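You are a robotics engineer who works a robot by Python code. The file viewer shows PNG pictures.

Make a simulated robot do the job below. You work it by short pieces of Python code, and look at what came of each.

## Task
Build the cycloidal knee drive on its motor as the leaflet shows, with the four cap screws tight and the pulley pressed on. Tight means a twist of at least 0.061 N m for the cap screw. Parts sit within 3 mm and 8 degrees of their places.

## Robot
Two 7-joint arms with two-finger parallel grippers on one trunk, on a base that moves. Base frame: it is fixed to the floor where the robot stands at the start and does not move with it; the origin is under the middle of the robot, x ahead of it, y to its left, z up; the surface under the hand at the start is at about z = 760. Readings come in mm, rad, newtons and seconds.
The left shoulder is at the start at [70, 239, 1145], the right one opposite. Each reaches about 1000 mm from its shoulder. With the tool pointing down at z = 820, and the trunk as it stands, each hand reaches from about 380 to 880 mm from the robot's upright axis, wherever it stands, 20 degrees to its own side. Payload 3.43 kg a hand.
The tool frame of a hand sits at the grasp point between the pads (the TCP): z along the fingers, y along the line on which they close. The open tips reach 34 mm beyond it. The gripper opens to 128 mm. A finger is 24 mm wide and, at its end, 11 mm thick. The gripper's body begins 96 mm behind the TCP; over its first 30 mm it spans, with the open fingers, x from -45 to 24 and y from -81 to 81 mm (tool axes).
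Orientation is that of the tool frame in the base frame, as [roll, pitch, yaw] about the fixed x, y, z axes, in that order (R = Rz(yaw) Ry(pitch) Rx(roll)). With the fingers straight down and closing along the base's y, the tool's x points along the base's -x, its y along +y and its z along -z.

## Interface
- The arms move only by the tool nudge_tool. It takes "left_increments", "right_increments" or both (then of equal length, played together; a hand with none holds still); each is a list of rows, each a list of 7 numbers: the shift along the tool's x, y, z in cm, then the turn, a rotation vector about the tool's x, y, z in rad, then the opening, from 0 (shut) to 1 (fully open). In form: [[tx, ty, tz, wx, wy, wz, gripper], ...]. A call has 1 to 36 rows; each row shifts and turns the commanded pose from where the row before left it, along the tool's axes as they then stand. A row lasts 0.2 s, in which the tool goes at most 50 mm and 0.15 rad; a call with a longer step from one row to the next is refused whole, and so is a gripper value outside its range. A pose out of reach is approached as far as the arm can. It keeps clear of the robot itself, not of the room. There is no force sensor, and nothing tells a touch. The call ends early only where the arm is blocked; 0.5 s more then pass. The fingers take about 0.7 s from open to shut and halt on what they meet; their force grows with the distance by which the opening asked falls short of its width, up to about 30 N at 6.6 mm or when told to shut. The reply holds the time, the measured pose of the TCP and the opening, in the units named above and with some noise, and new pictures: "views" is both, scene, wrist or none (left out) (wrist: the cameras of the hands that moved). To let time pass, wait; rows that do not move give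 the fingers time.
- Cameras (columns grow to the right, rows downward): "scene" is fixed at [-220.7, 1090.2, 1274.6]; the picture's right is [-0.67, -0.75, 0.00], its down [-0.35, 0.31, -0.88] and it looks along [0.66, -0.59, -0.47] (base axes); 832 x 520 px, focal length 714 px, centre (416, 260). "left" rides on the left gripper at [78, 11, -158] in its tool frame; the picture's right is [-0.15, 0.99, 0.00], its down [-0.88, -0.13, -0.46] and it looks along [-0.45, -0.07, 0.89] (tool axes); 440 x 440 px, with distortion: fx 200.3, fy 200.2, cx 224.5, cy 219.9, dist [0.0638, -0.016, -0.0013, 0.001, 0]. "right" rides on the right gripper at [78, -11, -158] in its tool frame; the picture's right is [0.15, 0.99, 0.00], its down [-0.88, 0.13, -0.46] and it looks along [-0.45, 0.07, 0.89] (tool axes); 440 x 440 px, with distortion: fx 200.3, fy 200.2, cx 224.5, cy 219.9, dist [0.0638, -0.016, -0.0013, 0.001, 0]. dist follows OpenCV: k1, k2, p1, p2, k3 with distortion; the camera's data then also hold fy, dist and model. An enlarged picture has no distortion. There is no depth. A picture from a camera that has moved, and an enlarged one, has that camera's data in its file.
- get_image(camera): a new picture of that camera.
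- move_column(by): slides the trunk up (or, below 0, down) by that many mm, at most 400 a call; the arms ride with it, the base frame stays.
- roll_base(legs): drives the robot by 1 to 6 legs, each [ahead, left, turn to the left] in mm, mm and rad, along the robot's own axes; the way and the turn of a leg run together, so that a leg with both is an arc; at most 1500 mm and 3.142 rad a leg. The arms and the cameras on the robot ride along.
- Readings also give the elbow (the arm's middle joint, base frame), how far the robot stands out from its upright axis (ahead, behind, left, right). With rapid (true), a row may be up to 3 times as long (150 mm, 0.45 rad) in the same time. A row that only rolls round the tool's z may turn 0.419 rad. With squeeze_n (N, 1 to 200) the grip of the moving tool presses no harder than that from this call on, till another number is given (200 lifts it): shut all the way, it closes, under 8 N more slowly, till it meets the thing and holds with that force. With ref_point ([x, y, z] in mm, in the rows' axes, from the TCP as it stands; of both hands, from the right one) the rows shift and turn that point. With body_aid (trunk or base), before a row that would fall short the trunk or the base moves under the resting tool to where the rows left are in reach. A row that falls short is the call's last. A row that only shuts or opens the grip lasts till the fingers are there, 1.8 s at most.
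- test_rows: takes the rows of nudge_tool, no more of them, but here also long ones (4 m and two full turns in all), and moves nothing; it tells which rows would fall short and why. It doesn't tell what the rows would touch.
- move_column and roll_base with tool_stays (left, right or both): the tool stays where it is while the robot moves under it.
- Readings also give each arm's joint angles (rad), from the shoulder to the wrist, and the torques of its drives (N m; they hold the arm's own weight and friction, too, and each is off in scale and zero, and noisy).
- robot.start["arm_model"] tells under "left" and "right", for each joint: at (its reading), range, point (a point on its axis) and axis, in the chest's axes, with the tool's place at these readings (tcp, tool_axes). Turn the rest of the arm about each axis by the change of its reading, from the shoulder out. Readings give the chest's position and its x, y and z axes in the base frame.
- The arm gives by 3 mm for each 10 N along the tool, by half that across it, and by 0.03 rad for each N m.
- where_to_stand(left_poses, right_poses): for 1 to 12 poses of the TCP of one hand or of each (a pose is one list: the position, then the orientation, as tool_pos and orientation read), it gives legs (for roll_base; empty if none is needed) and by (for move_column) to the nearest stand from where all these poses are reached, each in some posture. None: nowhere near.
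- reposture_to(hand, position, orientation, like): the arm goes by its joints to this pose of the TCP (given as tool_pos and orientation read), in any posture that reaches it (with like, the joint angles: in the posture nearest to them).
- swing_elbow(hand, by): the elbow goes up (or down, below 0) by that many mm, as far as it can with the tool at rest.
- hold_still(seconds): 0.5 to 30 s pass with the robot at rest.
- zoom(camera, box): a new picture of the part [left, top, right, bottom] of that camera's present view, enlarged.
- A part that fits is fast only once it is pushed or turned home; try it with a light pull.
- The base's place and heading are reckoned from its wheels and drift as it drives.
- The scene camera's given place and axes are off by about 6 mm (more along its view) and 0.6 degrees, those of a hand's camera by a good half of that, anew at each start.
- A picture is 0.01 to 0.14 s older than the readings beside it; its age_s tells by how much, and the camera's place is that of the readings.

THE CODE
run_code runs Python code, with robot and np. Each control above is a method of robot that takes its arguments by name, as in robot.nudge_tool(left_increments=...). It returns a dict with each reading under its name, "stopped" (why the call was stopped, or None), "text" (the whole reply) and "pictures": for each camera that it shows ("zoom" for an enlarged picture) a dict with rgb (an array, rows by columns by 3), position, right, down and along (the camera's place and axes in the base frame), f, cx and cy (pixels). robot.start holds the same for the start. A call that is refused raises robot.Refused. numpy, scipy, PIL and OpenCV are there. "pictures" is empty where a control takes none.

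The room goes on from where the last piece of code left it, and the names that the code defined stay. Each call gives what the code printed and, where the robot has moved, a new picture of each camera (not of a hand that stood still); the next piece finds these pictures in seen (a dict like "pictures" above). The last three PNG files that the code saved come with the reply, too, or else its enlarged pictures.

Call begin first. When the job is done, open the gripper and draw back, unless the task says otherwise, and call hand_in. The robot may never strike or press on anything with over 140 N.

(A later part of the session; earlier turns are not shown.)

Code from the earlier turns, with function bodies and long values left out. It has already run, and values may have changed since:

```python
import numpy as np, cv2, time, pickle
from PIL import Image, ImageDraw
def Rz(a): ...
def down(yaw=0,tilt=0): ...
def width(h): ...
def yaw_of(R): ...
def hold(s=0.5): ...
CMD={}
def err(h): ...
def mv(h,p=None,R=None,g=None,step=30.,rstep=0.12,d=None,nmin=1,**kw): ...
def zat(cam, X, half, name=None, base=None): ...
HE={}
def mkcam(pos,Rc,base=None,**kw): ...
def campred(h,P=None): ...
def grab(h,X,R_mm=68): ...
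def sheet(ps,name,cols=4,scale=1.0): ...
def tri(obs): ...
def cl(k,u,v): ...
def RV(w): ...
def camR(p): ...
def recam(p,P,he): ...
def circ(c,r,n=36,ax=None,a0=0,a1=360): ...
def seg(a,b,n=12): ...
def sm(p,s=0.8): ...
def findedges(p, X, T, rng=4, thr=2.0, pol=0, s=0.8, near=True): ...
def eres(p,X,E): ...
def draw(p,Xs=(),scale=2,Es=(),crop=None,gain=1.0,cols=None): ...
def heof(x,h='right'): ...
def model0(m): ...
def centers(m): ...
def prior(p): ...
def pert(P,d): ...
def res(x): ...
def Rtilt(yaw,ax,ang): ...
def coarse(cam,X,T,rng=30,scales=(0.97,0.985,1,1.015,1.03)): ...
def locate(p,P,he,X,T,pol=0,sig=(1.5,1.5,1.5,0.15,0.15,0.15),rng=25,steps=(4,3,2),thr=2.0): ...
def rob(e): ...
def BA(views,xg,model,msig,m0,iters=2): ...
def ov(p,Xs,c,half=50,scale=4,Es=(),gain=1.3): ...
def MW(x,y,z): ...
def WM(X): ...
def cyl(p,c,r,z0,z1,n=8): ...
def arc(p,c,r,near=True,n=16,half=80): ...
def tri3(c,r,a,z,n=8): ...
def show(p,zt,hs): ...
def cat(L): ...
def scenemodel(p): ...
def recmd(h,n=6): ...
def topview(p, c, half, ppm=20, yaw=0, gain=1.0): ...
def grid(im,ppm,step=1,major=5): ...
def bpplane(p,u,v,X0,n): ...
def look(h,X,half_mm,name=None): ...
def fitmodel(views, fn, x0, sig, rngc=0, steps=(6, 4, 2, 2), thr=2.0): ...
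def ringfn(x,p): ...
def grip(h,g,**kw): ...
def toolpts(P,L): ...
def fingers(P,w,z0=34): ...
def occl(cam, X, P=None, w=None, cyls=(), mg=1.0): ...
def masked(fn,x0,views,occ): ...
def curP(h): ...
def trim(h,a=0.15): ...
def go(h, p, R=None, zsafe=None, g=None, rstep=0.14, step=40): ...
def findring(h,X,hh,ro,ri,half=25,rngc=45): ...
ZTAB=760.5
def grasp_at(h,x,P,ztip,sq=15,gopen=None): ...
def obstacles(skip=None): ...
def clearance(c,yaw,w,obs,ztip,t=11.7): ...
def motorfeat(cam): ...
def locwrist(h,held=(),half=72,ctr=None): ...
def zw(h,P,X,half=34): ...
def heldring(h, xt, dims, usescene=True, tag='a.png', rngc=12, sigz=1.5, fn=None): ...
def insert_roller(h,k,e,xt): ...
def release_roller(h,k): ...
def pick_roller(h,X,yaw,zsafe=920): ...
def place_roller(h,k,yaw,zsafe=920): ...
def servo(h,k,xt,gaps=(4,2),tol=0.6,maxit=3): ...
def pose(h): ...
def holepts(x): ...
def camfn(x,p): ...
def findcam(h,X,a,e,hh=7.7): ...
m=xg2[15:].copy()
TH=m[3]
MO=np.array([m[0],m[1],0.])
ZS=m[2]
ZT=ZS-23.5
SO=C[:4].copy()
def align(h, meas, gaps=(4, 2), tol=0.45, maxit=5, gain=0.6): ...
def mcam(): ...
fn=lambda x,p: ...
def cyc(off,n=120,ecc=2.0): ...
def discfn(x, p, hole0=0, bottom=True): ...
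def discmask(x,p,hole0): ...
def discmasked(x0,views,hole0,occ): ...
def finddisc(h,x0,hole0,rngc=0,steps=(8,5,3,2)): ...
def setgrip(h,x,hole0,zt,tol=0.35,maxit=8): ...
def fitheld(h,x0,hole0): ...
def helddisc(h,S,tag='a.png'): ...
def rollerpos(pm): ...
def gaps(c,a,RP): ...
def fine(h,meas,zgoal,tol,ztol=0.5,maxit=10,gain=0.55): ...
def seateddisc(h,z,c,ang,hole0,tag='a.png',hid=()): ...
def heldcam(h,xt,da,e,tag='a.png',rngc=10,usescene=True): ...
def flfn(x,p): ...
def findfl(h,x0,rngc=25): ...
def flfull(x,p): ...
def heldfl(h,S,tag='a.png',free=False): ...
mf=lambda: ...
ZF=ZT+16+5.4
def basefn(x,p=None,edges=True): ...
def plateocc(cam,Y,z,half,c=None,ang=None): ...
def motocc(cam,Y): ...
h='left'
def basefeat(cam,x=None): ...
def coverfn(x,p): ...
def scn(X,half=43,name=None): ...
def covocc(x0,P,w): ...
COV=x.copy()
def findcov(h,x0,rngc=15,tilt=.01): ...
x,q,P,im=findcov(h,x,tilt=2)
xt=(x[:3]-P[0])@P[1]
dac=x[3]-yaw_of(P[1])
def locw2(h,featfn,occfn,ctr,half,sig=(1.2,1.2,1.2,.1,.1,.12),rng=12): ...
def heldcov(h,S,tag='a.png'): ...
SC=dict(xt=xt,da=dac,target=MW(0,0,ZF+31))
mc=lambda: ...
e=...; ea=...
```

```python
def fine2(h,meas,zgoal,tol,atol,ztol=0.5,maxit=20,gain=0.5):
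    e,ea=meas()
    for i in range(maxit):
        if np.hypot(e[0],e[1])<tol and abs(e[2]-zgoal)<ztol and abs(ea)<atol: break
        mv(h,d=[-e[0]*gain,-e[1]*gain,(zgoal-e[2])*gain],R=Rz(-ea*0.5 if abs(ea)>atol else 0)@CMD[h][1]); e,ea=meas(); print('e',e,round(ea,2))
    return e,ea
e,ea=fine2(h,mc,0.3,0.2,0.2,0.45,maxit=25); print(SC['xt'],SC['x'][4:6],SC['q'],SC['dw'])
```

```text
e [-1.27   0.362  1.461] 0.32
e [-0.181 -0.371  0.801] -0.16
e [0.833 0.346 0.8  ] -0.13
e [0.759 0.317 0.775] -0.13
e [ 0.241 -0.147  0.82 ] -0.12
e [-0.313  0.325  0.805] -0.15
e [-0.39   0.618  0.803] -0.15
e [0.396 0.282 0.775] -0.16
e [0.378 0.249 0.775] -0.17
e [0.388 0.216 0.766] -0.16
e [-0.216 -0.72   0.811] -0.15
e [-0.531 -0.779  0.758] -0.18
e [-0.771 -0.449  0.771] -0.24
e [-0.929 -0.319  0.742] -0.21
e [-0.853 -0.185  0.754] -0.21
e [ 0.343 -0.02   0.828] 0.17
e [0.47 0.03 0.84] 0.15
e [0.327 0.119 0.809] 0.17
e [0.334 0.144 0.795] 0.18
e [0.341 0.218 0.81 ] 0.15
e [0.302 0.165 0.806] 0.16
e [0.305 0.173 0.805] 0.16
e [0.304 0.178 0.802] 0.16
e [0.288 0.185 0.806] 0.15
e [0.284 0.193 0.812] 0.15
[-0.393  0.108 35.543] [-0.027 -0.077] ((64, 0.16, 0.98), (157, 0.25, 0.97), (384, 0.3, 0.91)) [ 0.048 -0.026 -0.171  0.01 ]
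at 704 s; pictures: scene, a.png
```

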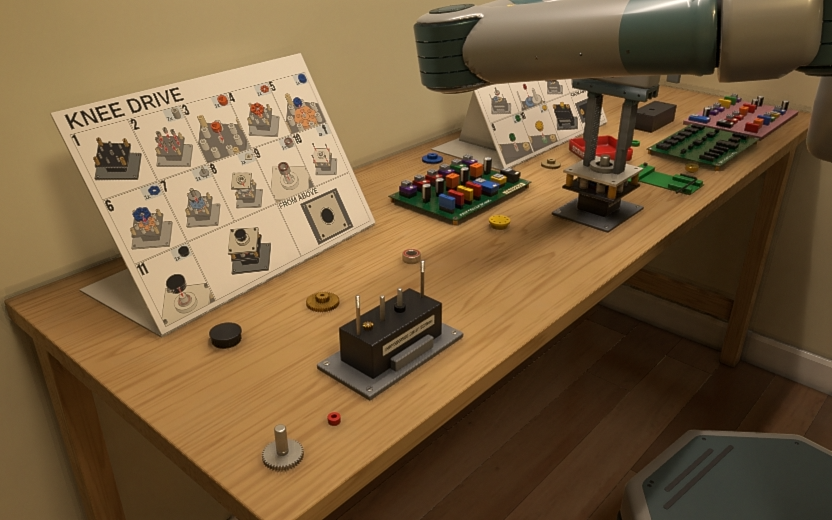

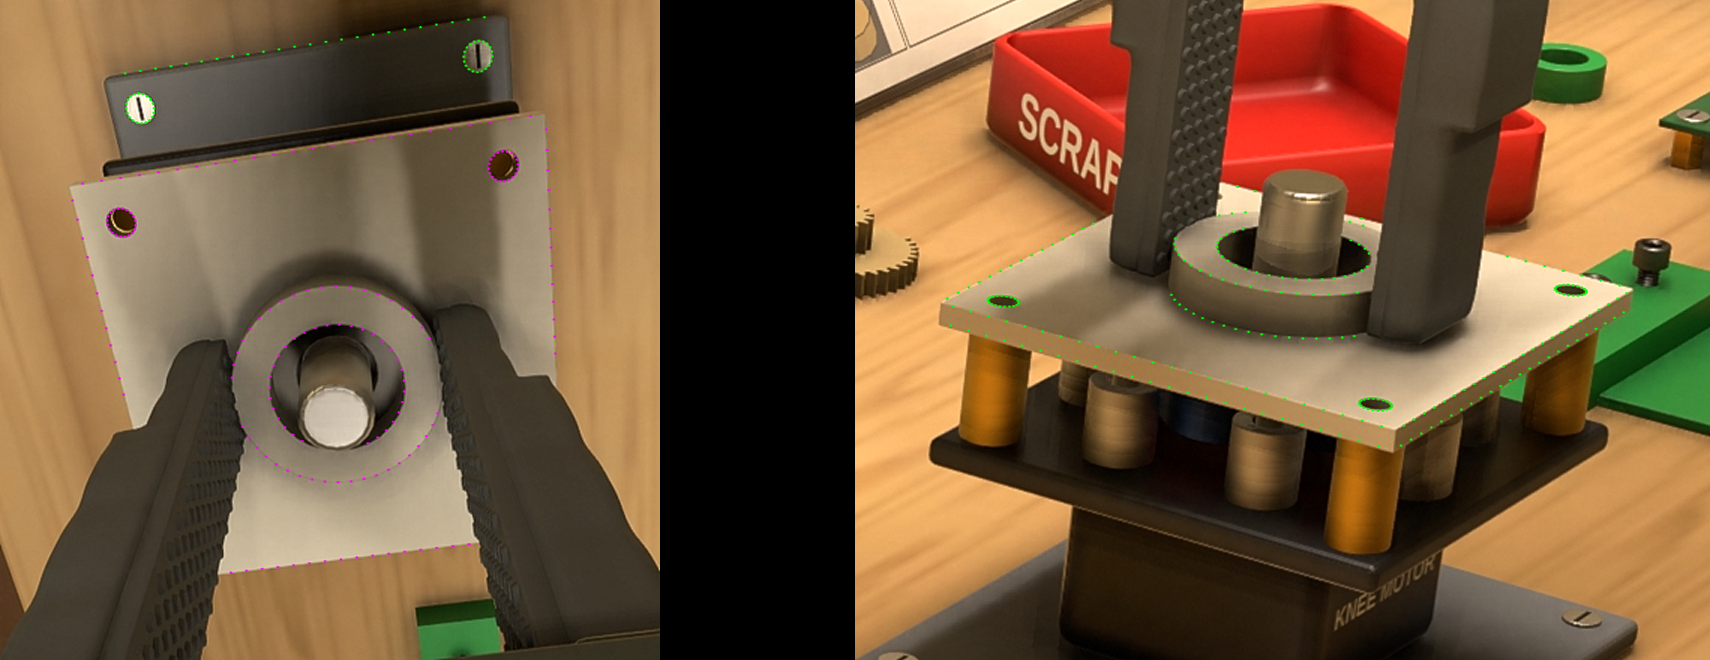

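```python
print(SC['P'][0]-CMD[h][0], err(h))
d=SC['P'][0]-CMD[h][0]; mv(h,d=[d[0]*0.7,d[1]*0.7,d[2]+1.2],step=2)
SC['target']=MW(0,0,ZS+0.8)
def fine3(h,meas,zgoal,tol,atol,zmax,maxit=20,gain=0.45):
    # never pushes on when already in contact (e_z near 0)
    e,ea=meas(); print('e',e,round(ea,2))
    for i in range(maxit):
        if np.hypot(e[0],e[1])<tol and e[2]<zmax and abs(ea)<atol: break
        mv(h,d=[-e[0]*gain,-e[1]*gain,(zgoal-e[2])*gain],R=Rz(-ea*0.5 if abs(ea)>atol else 0)@CMD[h][1]); e,ea=meas(); print('e',e,round(ea,2))
    return e,ea
e,ea=fine3(h,mc,0.5,0.2,0.2,1.1,maxit=30); print(SC['xt'],SC['x'][4:6],SC['q'],SC['dw'])
```

```text
[-0.978  1.085  4.952] (array([-0.5  ,  1.657,  4.595]), array([ 0.261, -0.254, -0.002]))
e [-1.407  0.297  0.326] 0.16
e [-1.059  0.467  0.57 ] 0.12
e [-0.723  0.667  0.857] 0.14
e [-1.092  0.003  0.184] 0.15
e [ 0.584 -0.855  0.374] 0.14
e [0.081 0.004 0.481] 0.16
[-0.458  0.142 35.896] [-0.062  0.159] ((64, 0.14, 0.98), (159, 0.25, 0.99), (379, 0.36, 0.93)) [0.019 0.057 0.252 0.021]
at 710 s; pictures: scene, a.png
```

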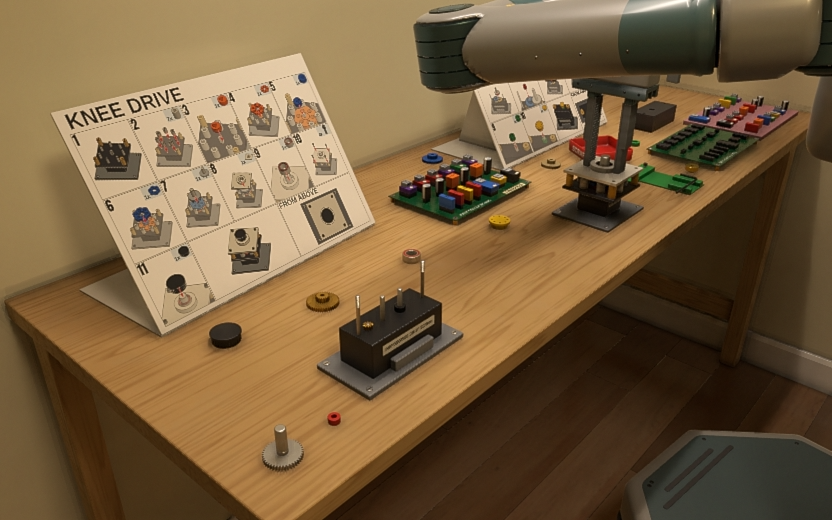

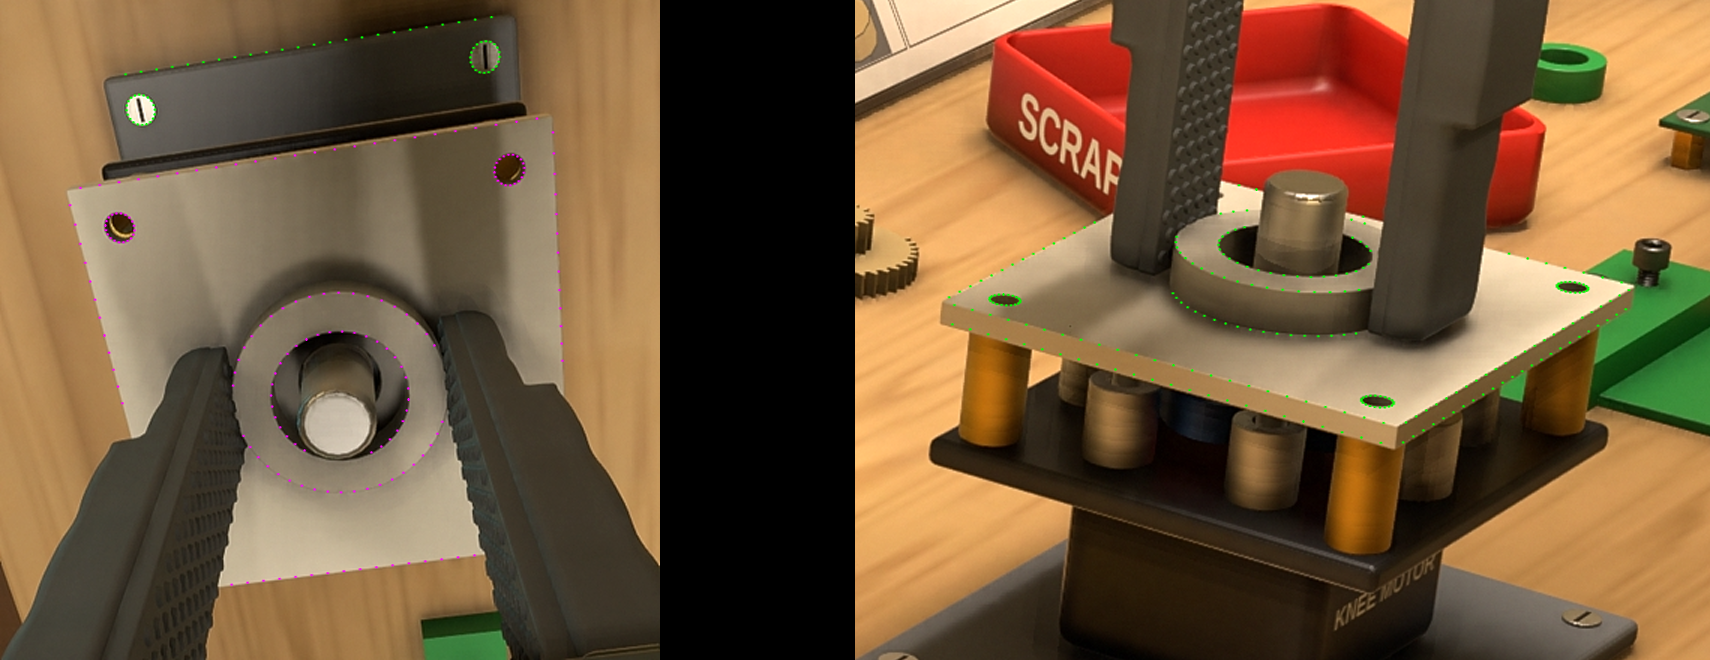

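```python
grip(h,54/128); hold(0.5)
x=SC['x'].copy(); e,ea=mc(); print('after release',e,ea)
mv(h,d=[0,0,35],step=8)
ZC=ZS+4.8; ims=[]
for c in SO:
    R=down(-82.7); cam=np.array([c[0],c[1],1075.]); go(h,cam-R@HE[h][0],R,g=1.0); hold(0.5)
    p=look(h,[c[0],c[1],ZC],20)
    x,q,Es=fitmodel([p],lambda x,p: circ([x[0],x[1],ZC],x[2],32),[c[0],c[1],3],[3,3,.1],rngc=20,steps=(3,2))
    ims.append(topview(p,[x[0],x[1],ZC],5,40,TH,2.0)); print(x[:2]-p['position'][:2])
sheet(ims,'b.png')
```

```text
after release [-0.027  0.013  0.076] 0.05926452556640616
[ 2.825 -2.572]
[ 1.694 -0.266]
[ 1.557 -1.033]
[ 3.246 -1.71 ]
at 720 s; pictures: scene, left, a.png, b.png
```

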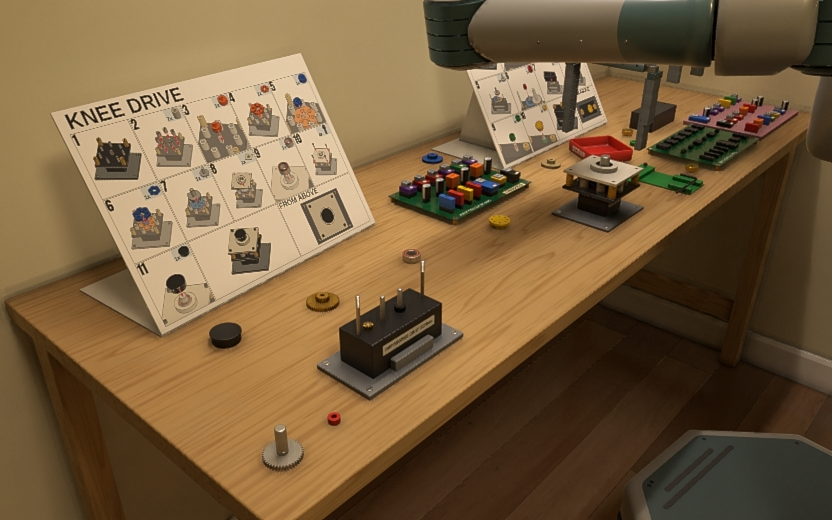

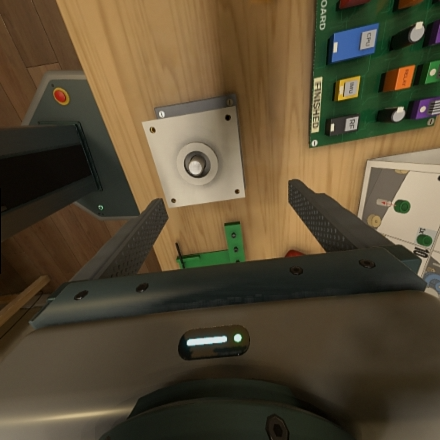

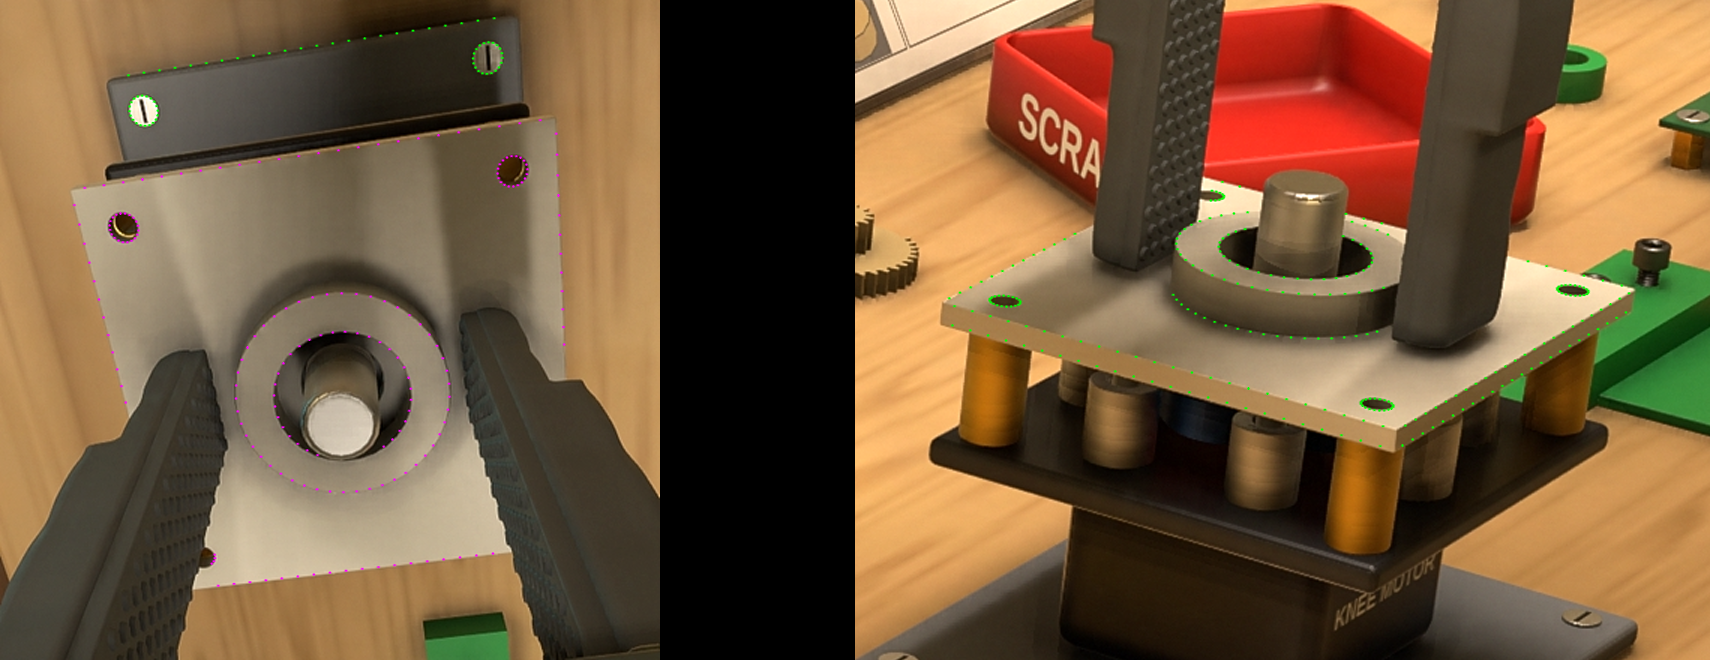

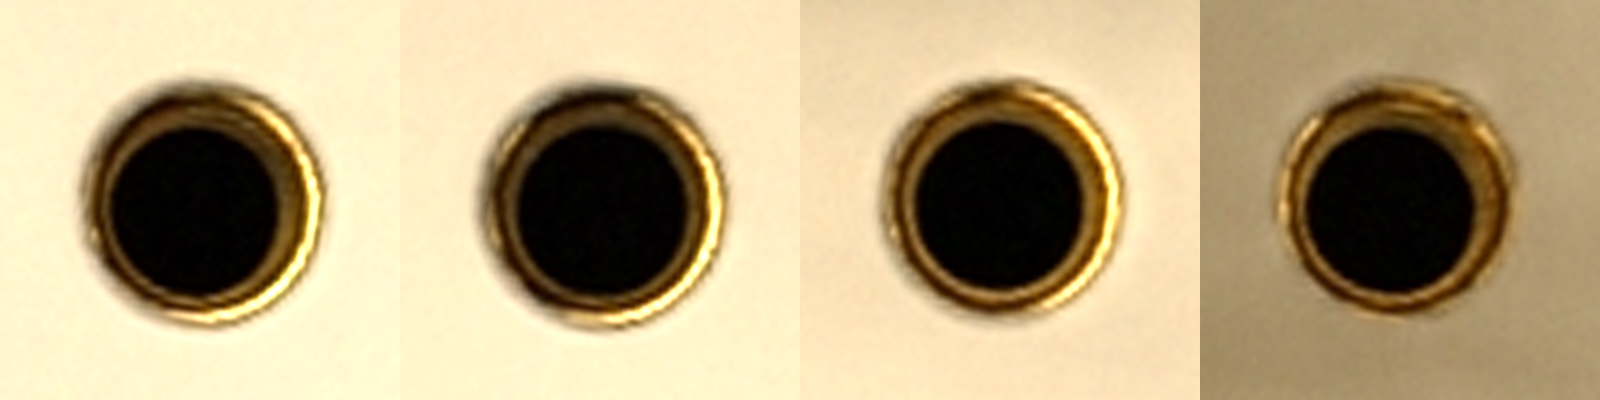

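```python
go(h,[470,300,930],down(-57),g=44/128)
ps=scn([515,457,768],43)
def brgfn(x,p):
    cx,cy,zt,hh,ro,ri,r1,r2=x[:8]; c=[cx,cy,zt]
    return cat([circ(c,r1,40),circ(c,r2,32),cyl(p,c,ro,zt-hh+.5,zt-.5,6),arc(p,[cx,cy,zt-hh],ro-0.1,True,18,70),arc(p,c,ro-.15,False,16,70),arc(p,c,ri,True,12,60)])
go(h,[514,457,ZTAB+12+34+14],down(-57)); hold(0.5)
pw=look(h,[514,457,772],25)
x0=np.array([514,457,ZTAB+12,12,14.2,8.4,12.6,10])
sheet([grid(topview(pw,x0[:3],20,20,0,1.4),20),draw(ps,[],4,crop=[316,160,516,360],gain=1.4)],'a.png')
```

```text
at 727 s; pictures: scene, left, a.png
```

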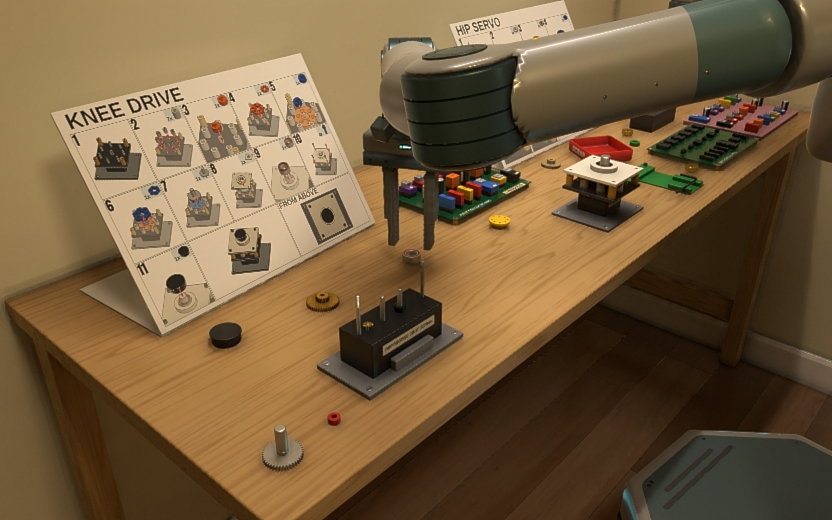

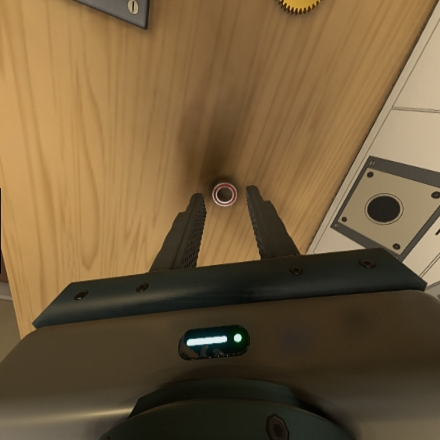

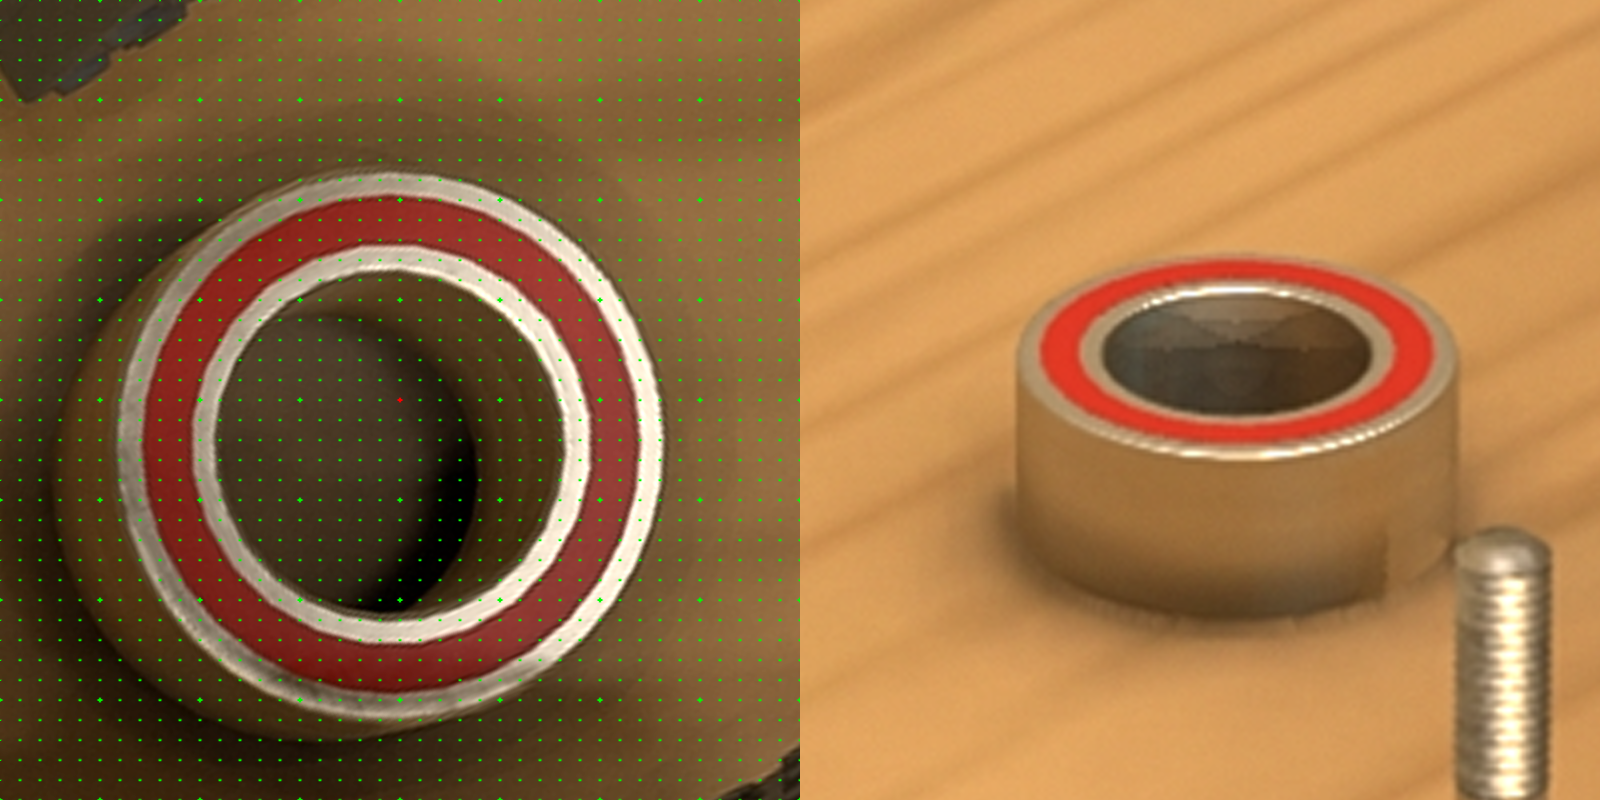

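```python
x0=np.array([511.8,457.4,ZTAB+12,12,14.0,8.5,12.43,9.95])
xs,q,Es=fitmodel([ps],brgfn,x0,[5,5,.01,1,.3,.3,.3,.3],rngc=25,steps=(4,3,2)); print(xs,q)
x0[3]=xs[3]; x0[2]=ZTAB+xs[3]
x,q,Es=fitmodel([pw],brgfn,x0,[5,5,.01,.01,.3,.3,.3,.3],rngc=15,steps=(3,2)); print(x,q); BRG=x.copy(); P=prior(pw)
mv(h,d=[x[0]-P[0][0],x[1]-P[0][1],0],g=37/128); mv(h,d=[0,0,ZTAB+7+34.4-P[0][2]],step=6); hold(0.5)
pw=look(h,x[:3],25); P=prior(pw); f=masked(brgfn,x,[pw],lambda c,Y: occl(c,Y,P,width(h)))
x,q,Es=fitmodel([pw],f,x,[5,5,3,.01,.001,.001,.001,.001],rngc=25,steps=(3,2)); xt=(x[:3]-P[0])@P[1]; print(x,q,xt)
mv(h,d=[x[0]-P[0][0],x[1]-P[0][1],0]); grip(h,0.0,squeeze_n=20); hold(0.5); print(width(h))
mv(h,d=[0,0,20],step=8)
COVX=np.r_[MO[0],MO[1],ZC,TH,0,0,COV[6:12]]; ZB=ZC+9; ZSHT=ZF+30.8
def covfeat(cam): return coverfn(COVX,cam)
def covhid(held=()): return lambda cam,Y: occl(cam,Y,None,None,[(MO,22.5,ZC,ZB-0.3),(MO,8.6,ZC,ZSHT)]+TOPS+list(held))
TOPS=[]
def heldbrg(h,S,tag='a.png'):
    hold(0.5); P0=curP(h); c=P0[0]+P0[1]@S['xt']
    P,pm,q,d=locw2(h,covfeat,covhid([(c,15.5,c[2]-BRG[3]-1,c[2]+1)]),[MO[0],MO[1],ZC],70)
    c=P[0]+P[1]@S['xt']; w=width(h); views=[zw(h,P,c),scn(c-[0,0,12])]
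    x0=np.r_[c,BRG[3:]]
    f=masked(brgfn,x0,views,lambda cam,Y: occl(cam,Y,P,w+.7,[(MO,8.3,ZC,ZSHT),(MO,22.8,ZC,ZB)],mg=0.5))
    x,q2,Es=fitmodel(views,f,x0,[3,3,1.5]+[.001]*5,rngc=0,steps=S.pop('steps',(5,3,2)))
    sheet([draw(pm,[pm['X']],1,gain=1.2),draw(views[0],[f(x,views[0])[0]],1,gain=1.3),ov(views[1],[f(x,views[1])[0]],x[:3]-[0,0,10],110,2,gain=1.5)],tag)
    S.update(xt=(x[:3]-P[0])@P[1],x=x,q=(q,q2),P=P,d=d)
    return x[:3]-[0,0,BRG[3]]-S['target'],0.0
SG=dict(xt=np.array([0,0,xt[2]]),target=MW(0,0,ZSHT),steps=(8,5,3,2))
go(h,SG['target']+[0,0,10+BRG[3]+xt[2]],down(-57),zsafe=930,step=30)
mb=lambda: heldbrg(h,SG)
e,ea=mb(); print(e,SG['xt'],SG['q'],SG['d'])
```

```text
[511.197 456.287 772.5    11.824  14.036   8.599  12.41    9.947] (120, 0.13, 0.99)
[511.922 457.355 772.324  11.824  13.94    8.777  12.446   9.97 ] (130, 0.18, 0.93)
[511.529 456.514 772.105  11.824  13.94    8.777  12.446   9.97 ] (129, 0.17, 0.89) [-0.203 -0.448 30.169]
26.6
[-0.674  3.16   8.581] [-0.135  0.143 30.328] ((133, 0.22, 0.95), (238, 0.34, 0.88)) [-0.161  1.443  0.237  0.034  0.019 -0.221]
at 738 s; pictures: scene, left, a.png
```

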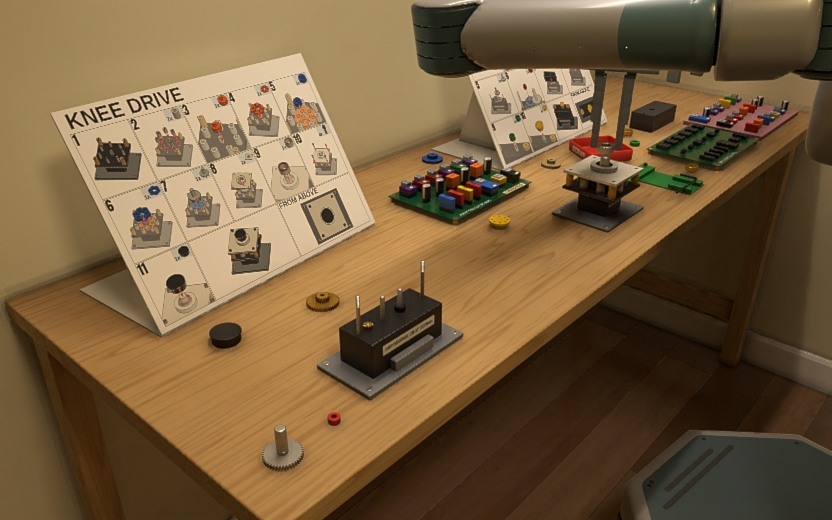

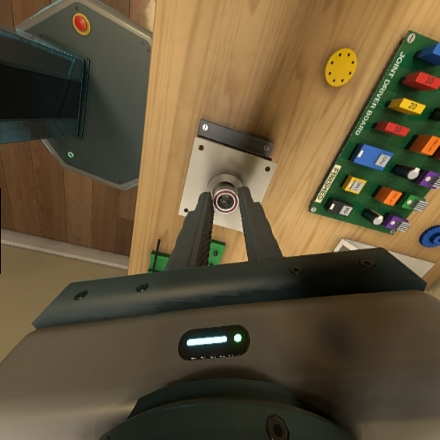

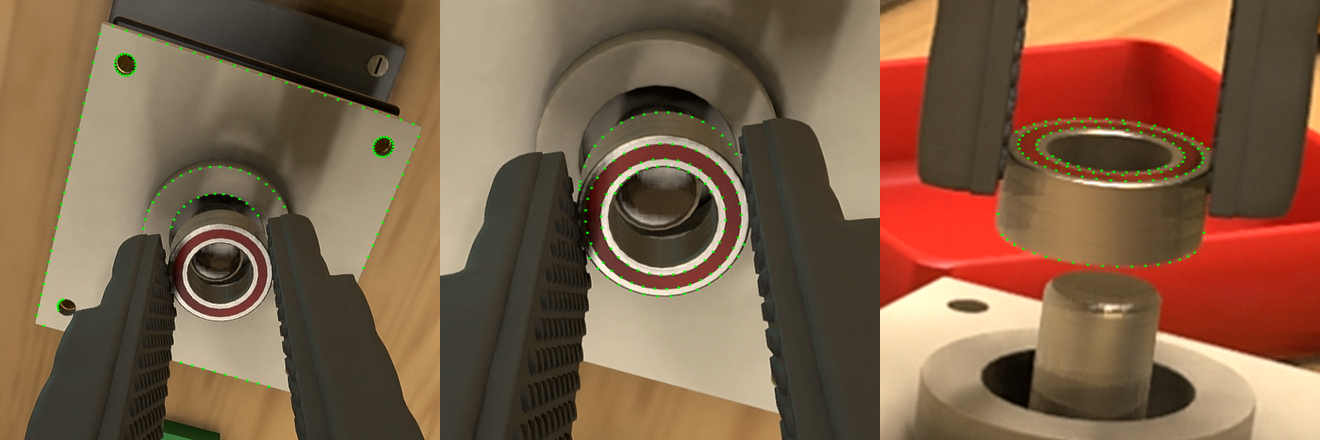

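```python
e,ea=align(h,mb,gaps=(4,2),tol=0.5,maxit=5)
mv(h,d=[-e[0]*.5,-e[1]*.5,-e[2]-6],step=1.5); e,ea=mb(); print(e,SG['xt'],SG['q'])
if e[2]<-4:
    SG['target']=MW(0,0,ZB); e,ea=mb(); e,ea=align(h,mb,gaps=(1.3,),tol=0.3,maxit=10,gain=0.45); print(SG['xt'],SG['q'])
```

```text
e [-0.057 -0.893  3.849] 0.0
e [ 0.34  -0.702  3.059] 0.0
e [ 0.352 -0.693  3.076] 0.0
e [-0.156  0.125  3.269] 0.0
[-0.991 -1.396 -5.258] [-0.159  0.147 30.395] ((131, 0.23, 0.94), (239, 0.26, 0.89))
e [0.474 0.486 0.997] 0.0
e [0.497 0.415 1.069] 0.0
e [0.497 0.369 1.046] 0.0
e [ 0.059 -0.261  2.226] 0.0
[-0.124  0.143 30.278] ((136, 0.23, 0.95), (229, 0.2, 0.87))
at 750 s; pictures: scene, left, a.png
```

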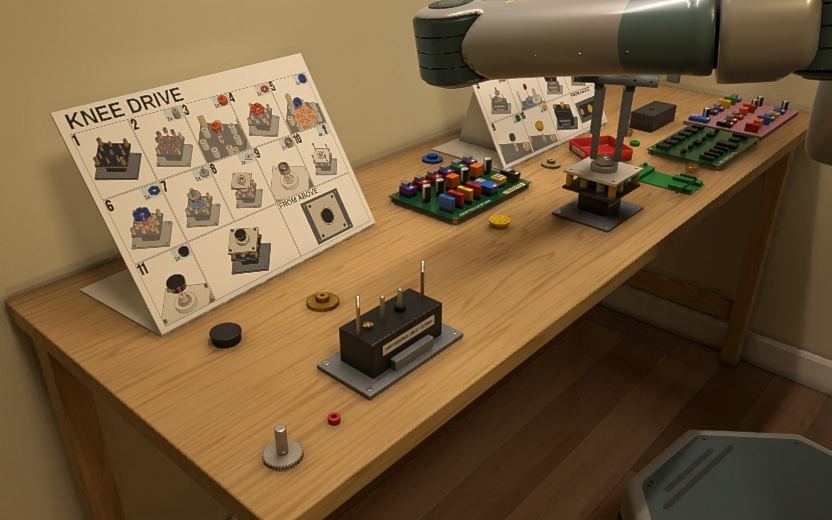

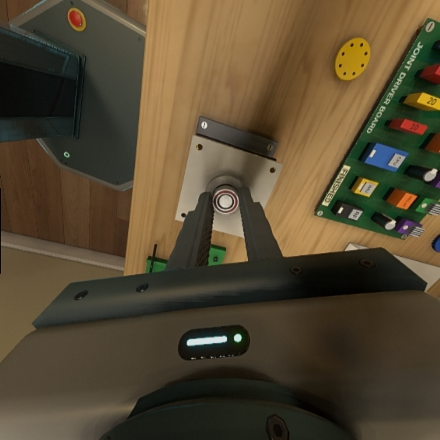

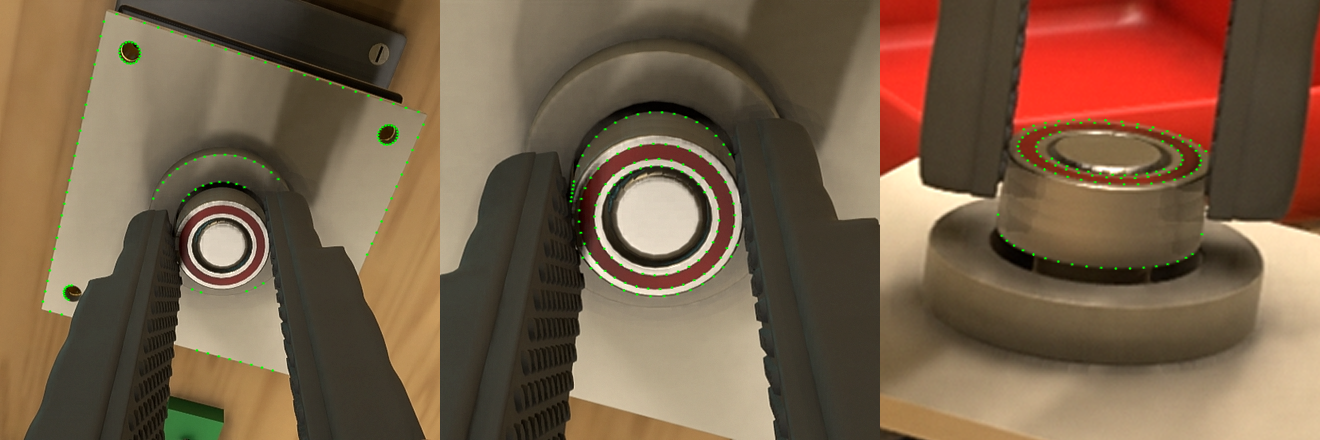

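```python
grip(h,36/128); hold(1.0)
def checktop(h,tag='a.png',brg=True):
    def occ(cam,Y): return plateocc(cam,Y,ZC,51)|plateocc(cam,Y,ZC-4,51)|motocc(cam,Y)
    P,pm,q,d=locw2(h,basefeat,occ,[MO[0],MO[1],805],85); ps=scn([MO[0],MO[1],838],45); views=[pm,ps]
    hid=covhid([(MO,14.5,ZC,ZC+13)]); f=masked(coverfn,COVX,views,lambda cam,Y: hid(cam,Y)|occl(cam,Y,P,width(h)))
    x,q2,Es=fitmodel(views,f,COVX,[3,3,2,3,1,1]+[.001]*6,steps=(4,3,2)); print('cover',WM(x[:3])-[0,0,ZC],round(x[3]-TH,2),x[4:6],q,q2)
    ims=[draw(pm,[pm['X'],f(x,pm)[0]],1.5,gain=1.2)]; L=[f(x,ps)[0]]
    if brg:
        c=np.array([MO[0],MO[1],ZC+BRG[3]]); v2=[zw(h,P,c),ps]; x0=np.r_[c,BRG[3:]]
        g=masked(lambda x,p: cat([circ(x[:3],x[6],40),circ(x[:3],x[7],32)]),x0,v2,lambda cam,Y: occl(cam,Y,P,width(h),[(MO,8.6,ZC,ZSHT)]))
        xb,q3,Es=fitmodel(v2,g,x0,[3,3,3]+[.001]*5,steps=(5,3,2)); print('bearing',WM(xb[:3])-[0,0,ZC],q3); L.append(g(xb,ps)[0])
    ims.append(draw(ps,L,1.5,crop=[130,40,700,480],gain=1.3)); sheet(ims,tag)
    return x
xc=checktop(h)
```

```text
cover [-0.004  0.106  0.071] 0.04 [-0.037 -0.093] (61, 0.2, 0.97) (419, 0.29, 0.9)
bearing [-0.003 -0.216 12.277] (102, 0.15, 0.92)
at 751 s; pictures: scene, left, a.png
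```

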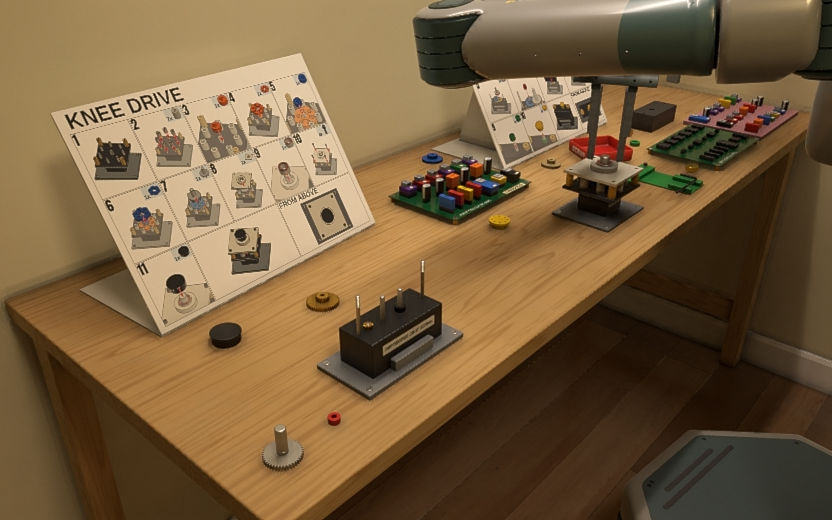

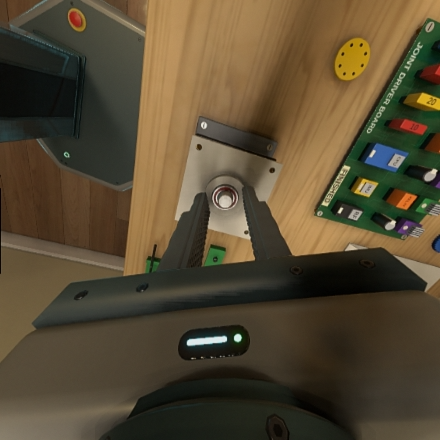

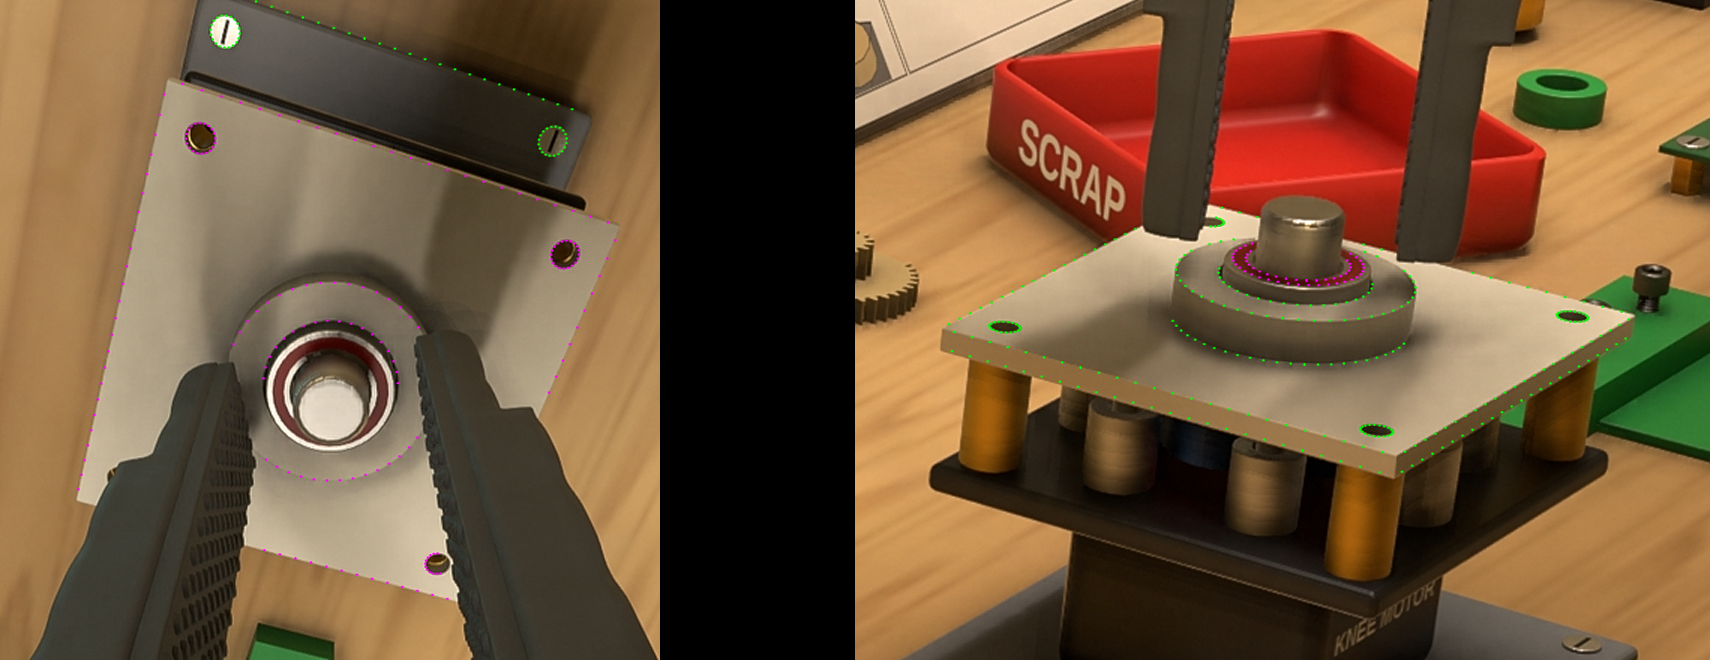

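```python
mv(h,d=[0,0,40],step=8); go(h,[500,420,1030],down(0),g=0.5)
h='right'
go(h,[545,-90,880],down(0),g=0.5); hold(0.5)
pa=look(h,[487,-95,780],48); pk=look(h,[400,-110,772],62)
ps=scn([487,-95,780],43); ps2=scn([390,-110,772],43)
sheet([pa,pk],'a.png',scale=2); Image.fromarray(draw(ps,[],3,crop=[266,130,566,380],gain=1.5)).save('b.png'); Image.fromarray(draw(ps2,[],2,gain=1.5)).save('c.png')
```

```text
at 760 s; pictures: scene, right, left, a.png, b.png, c.png
```

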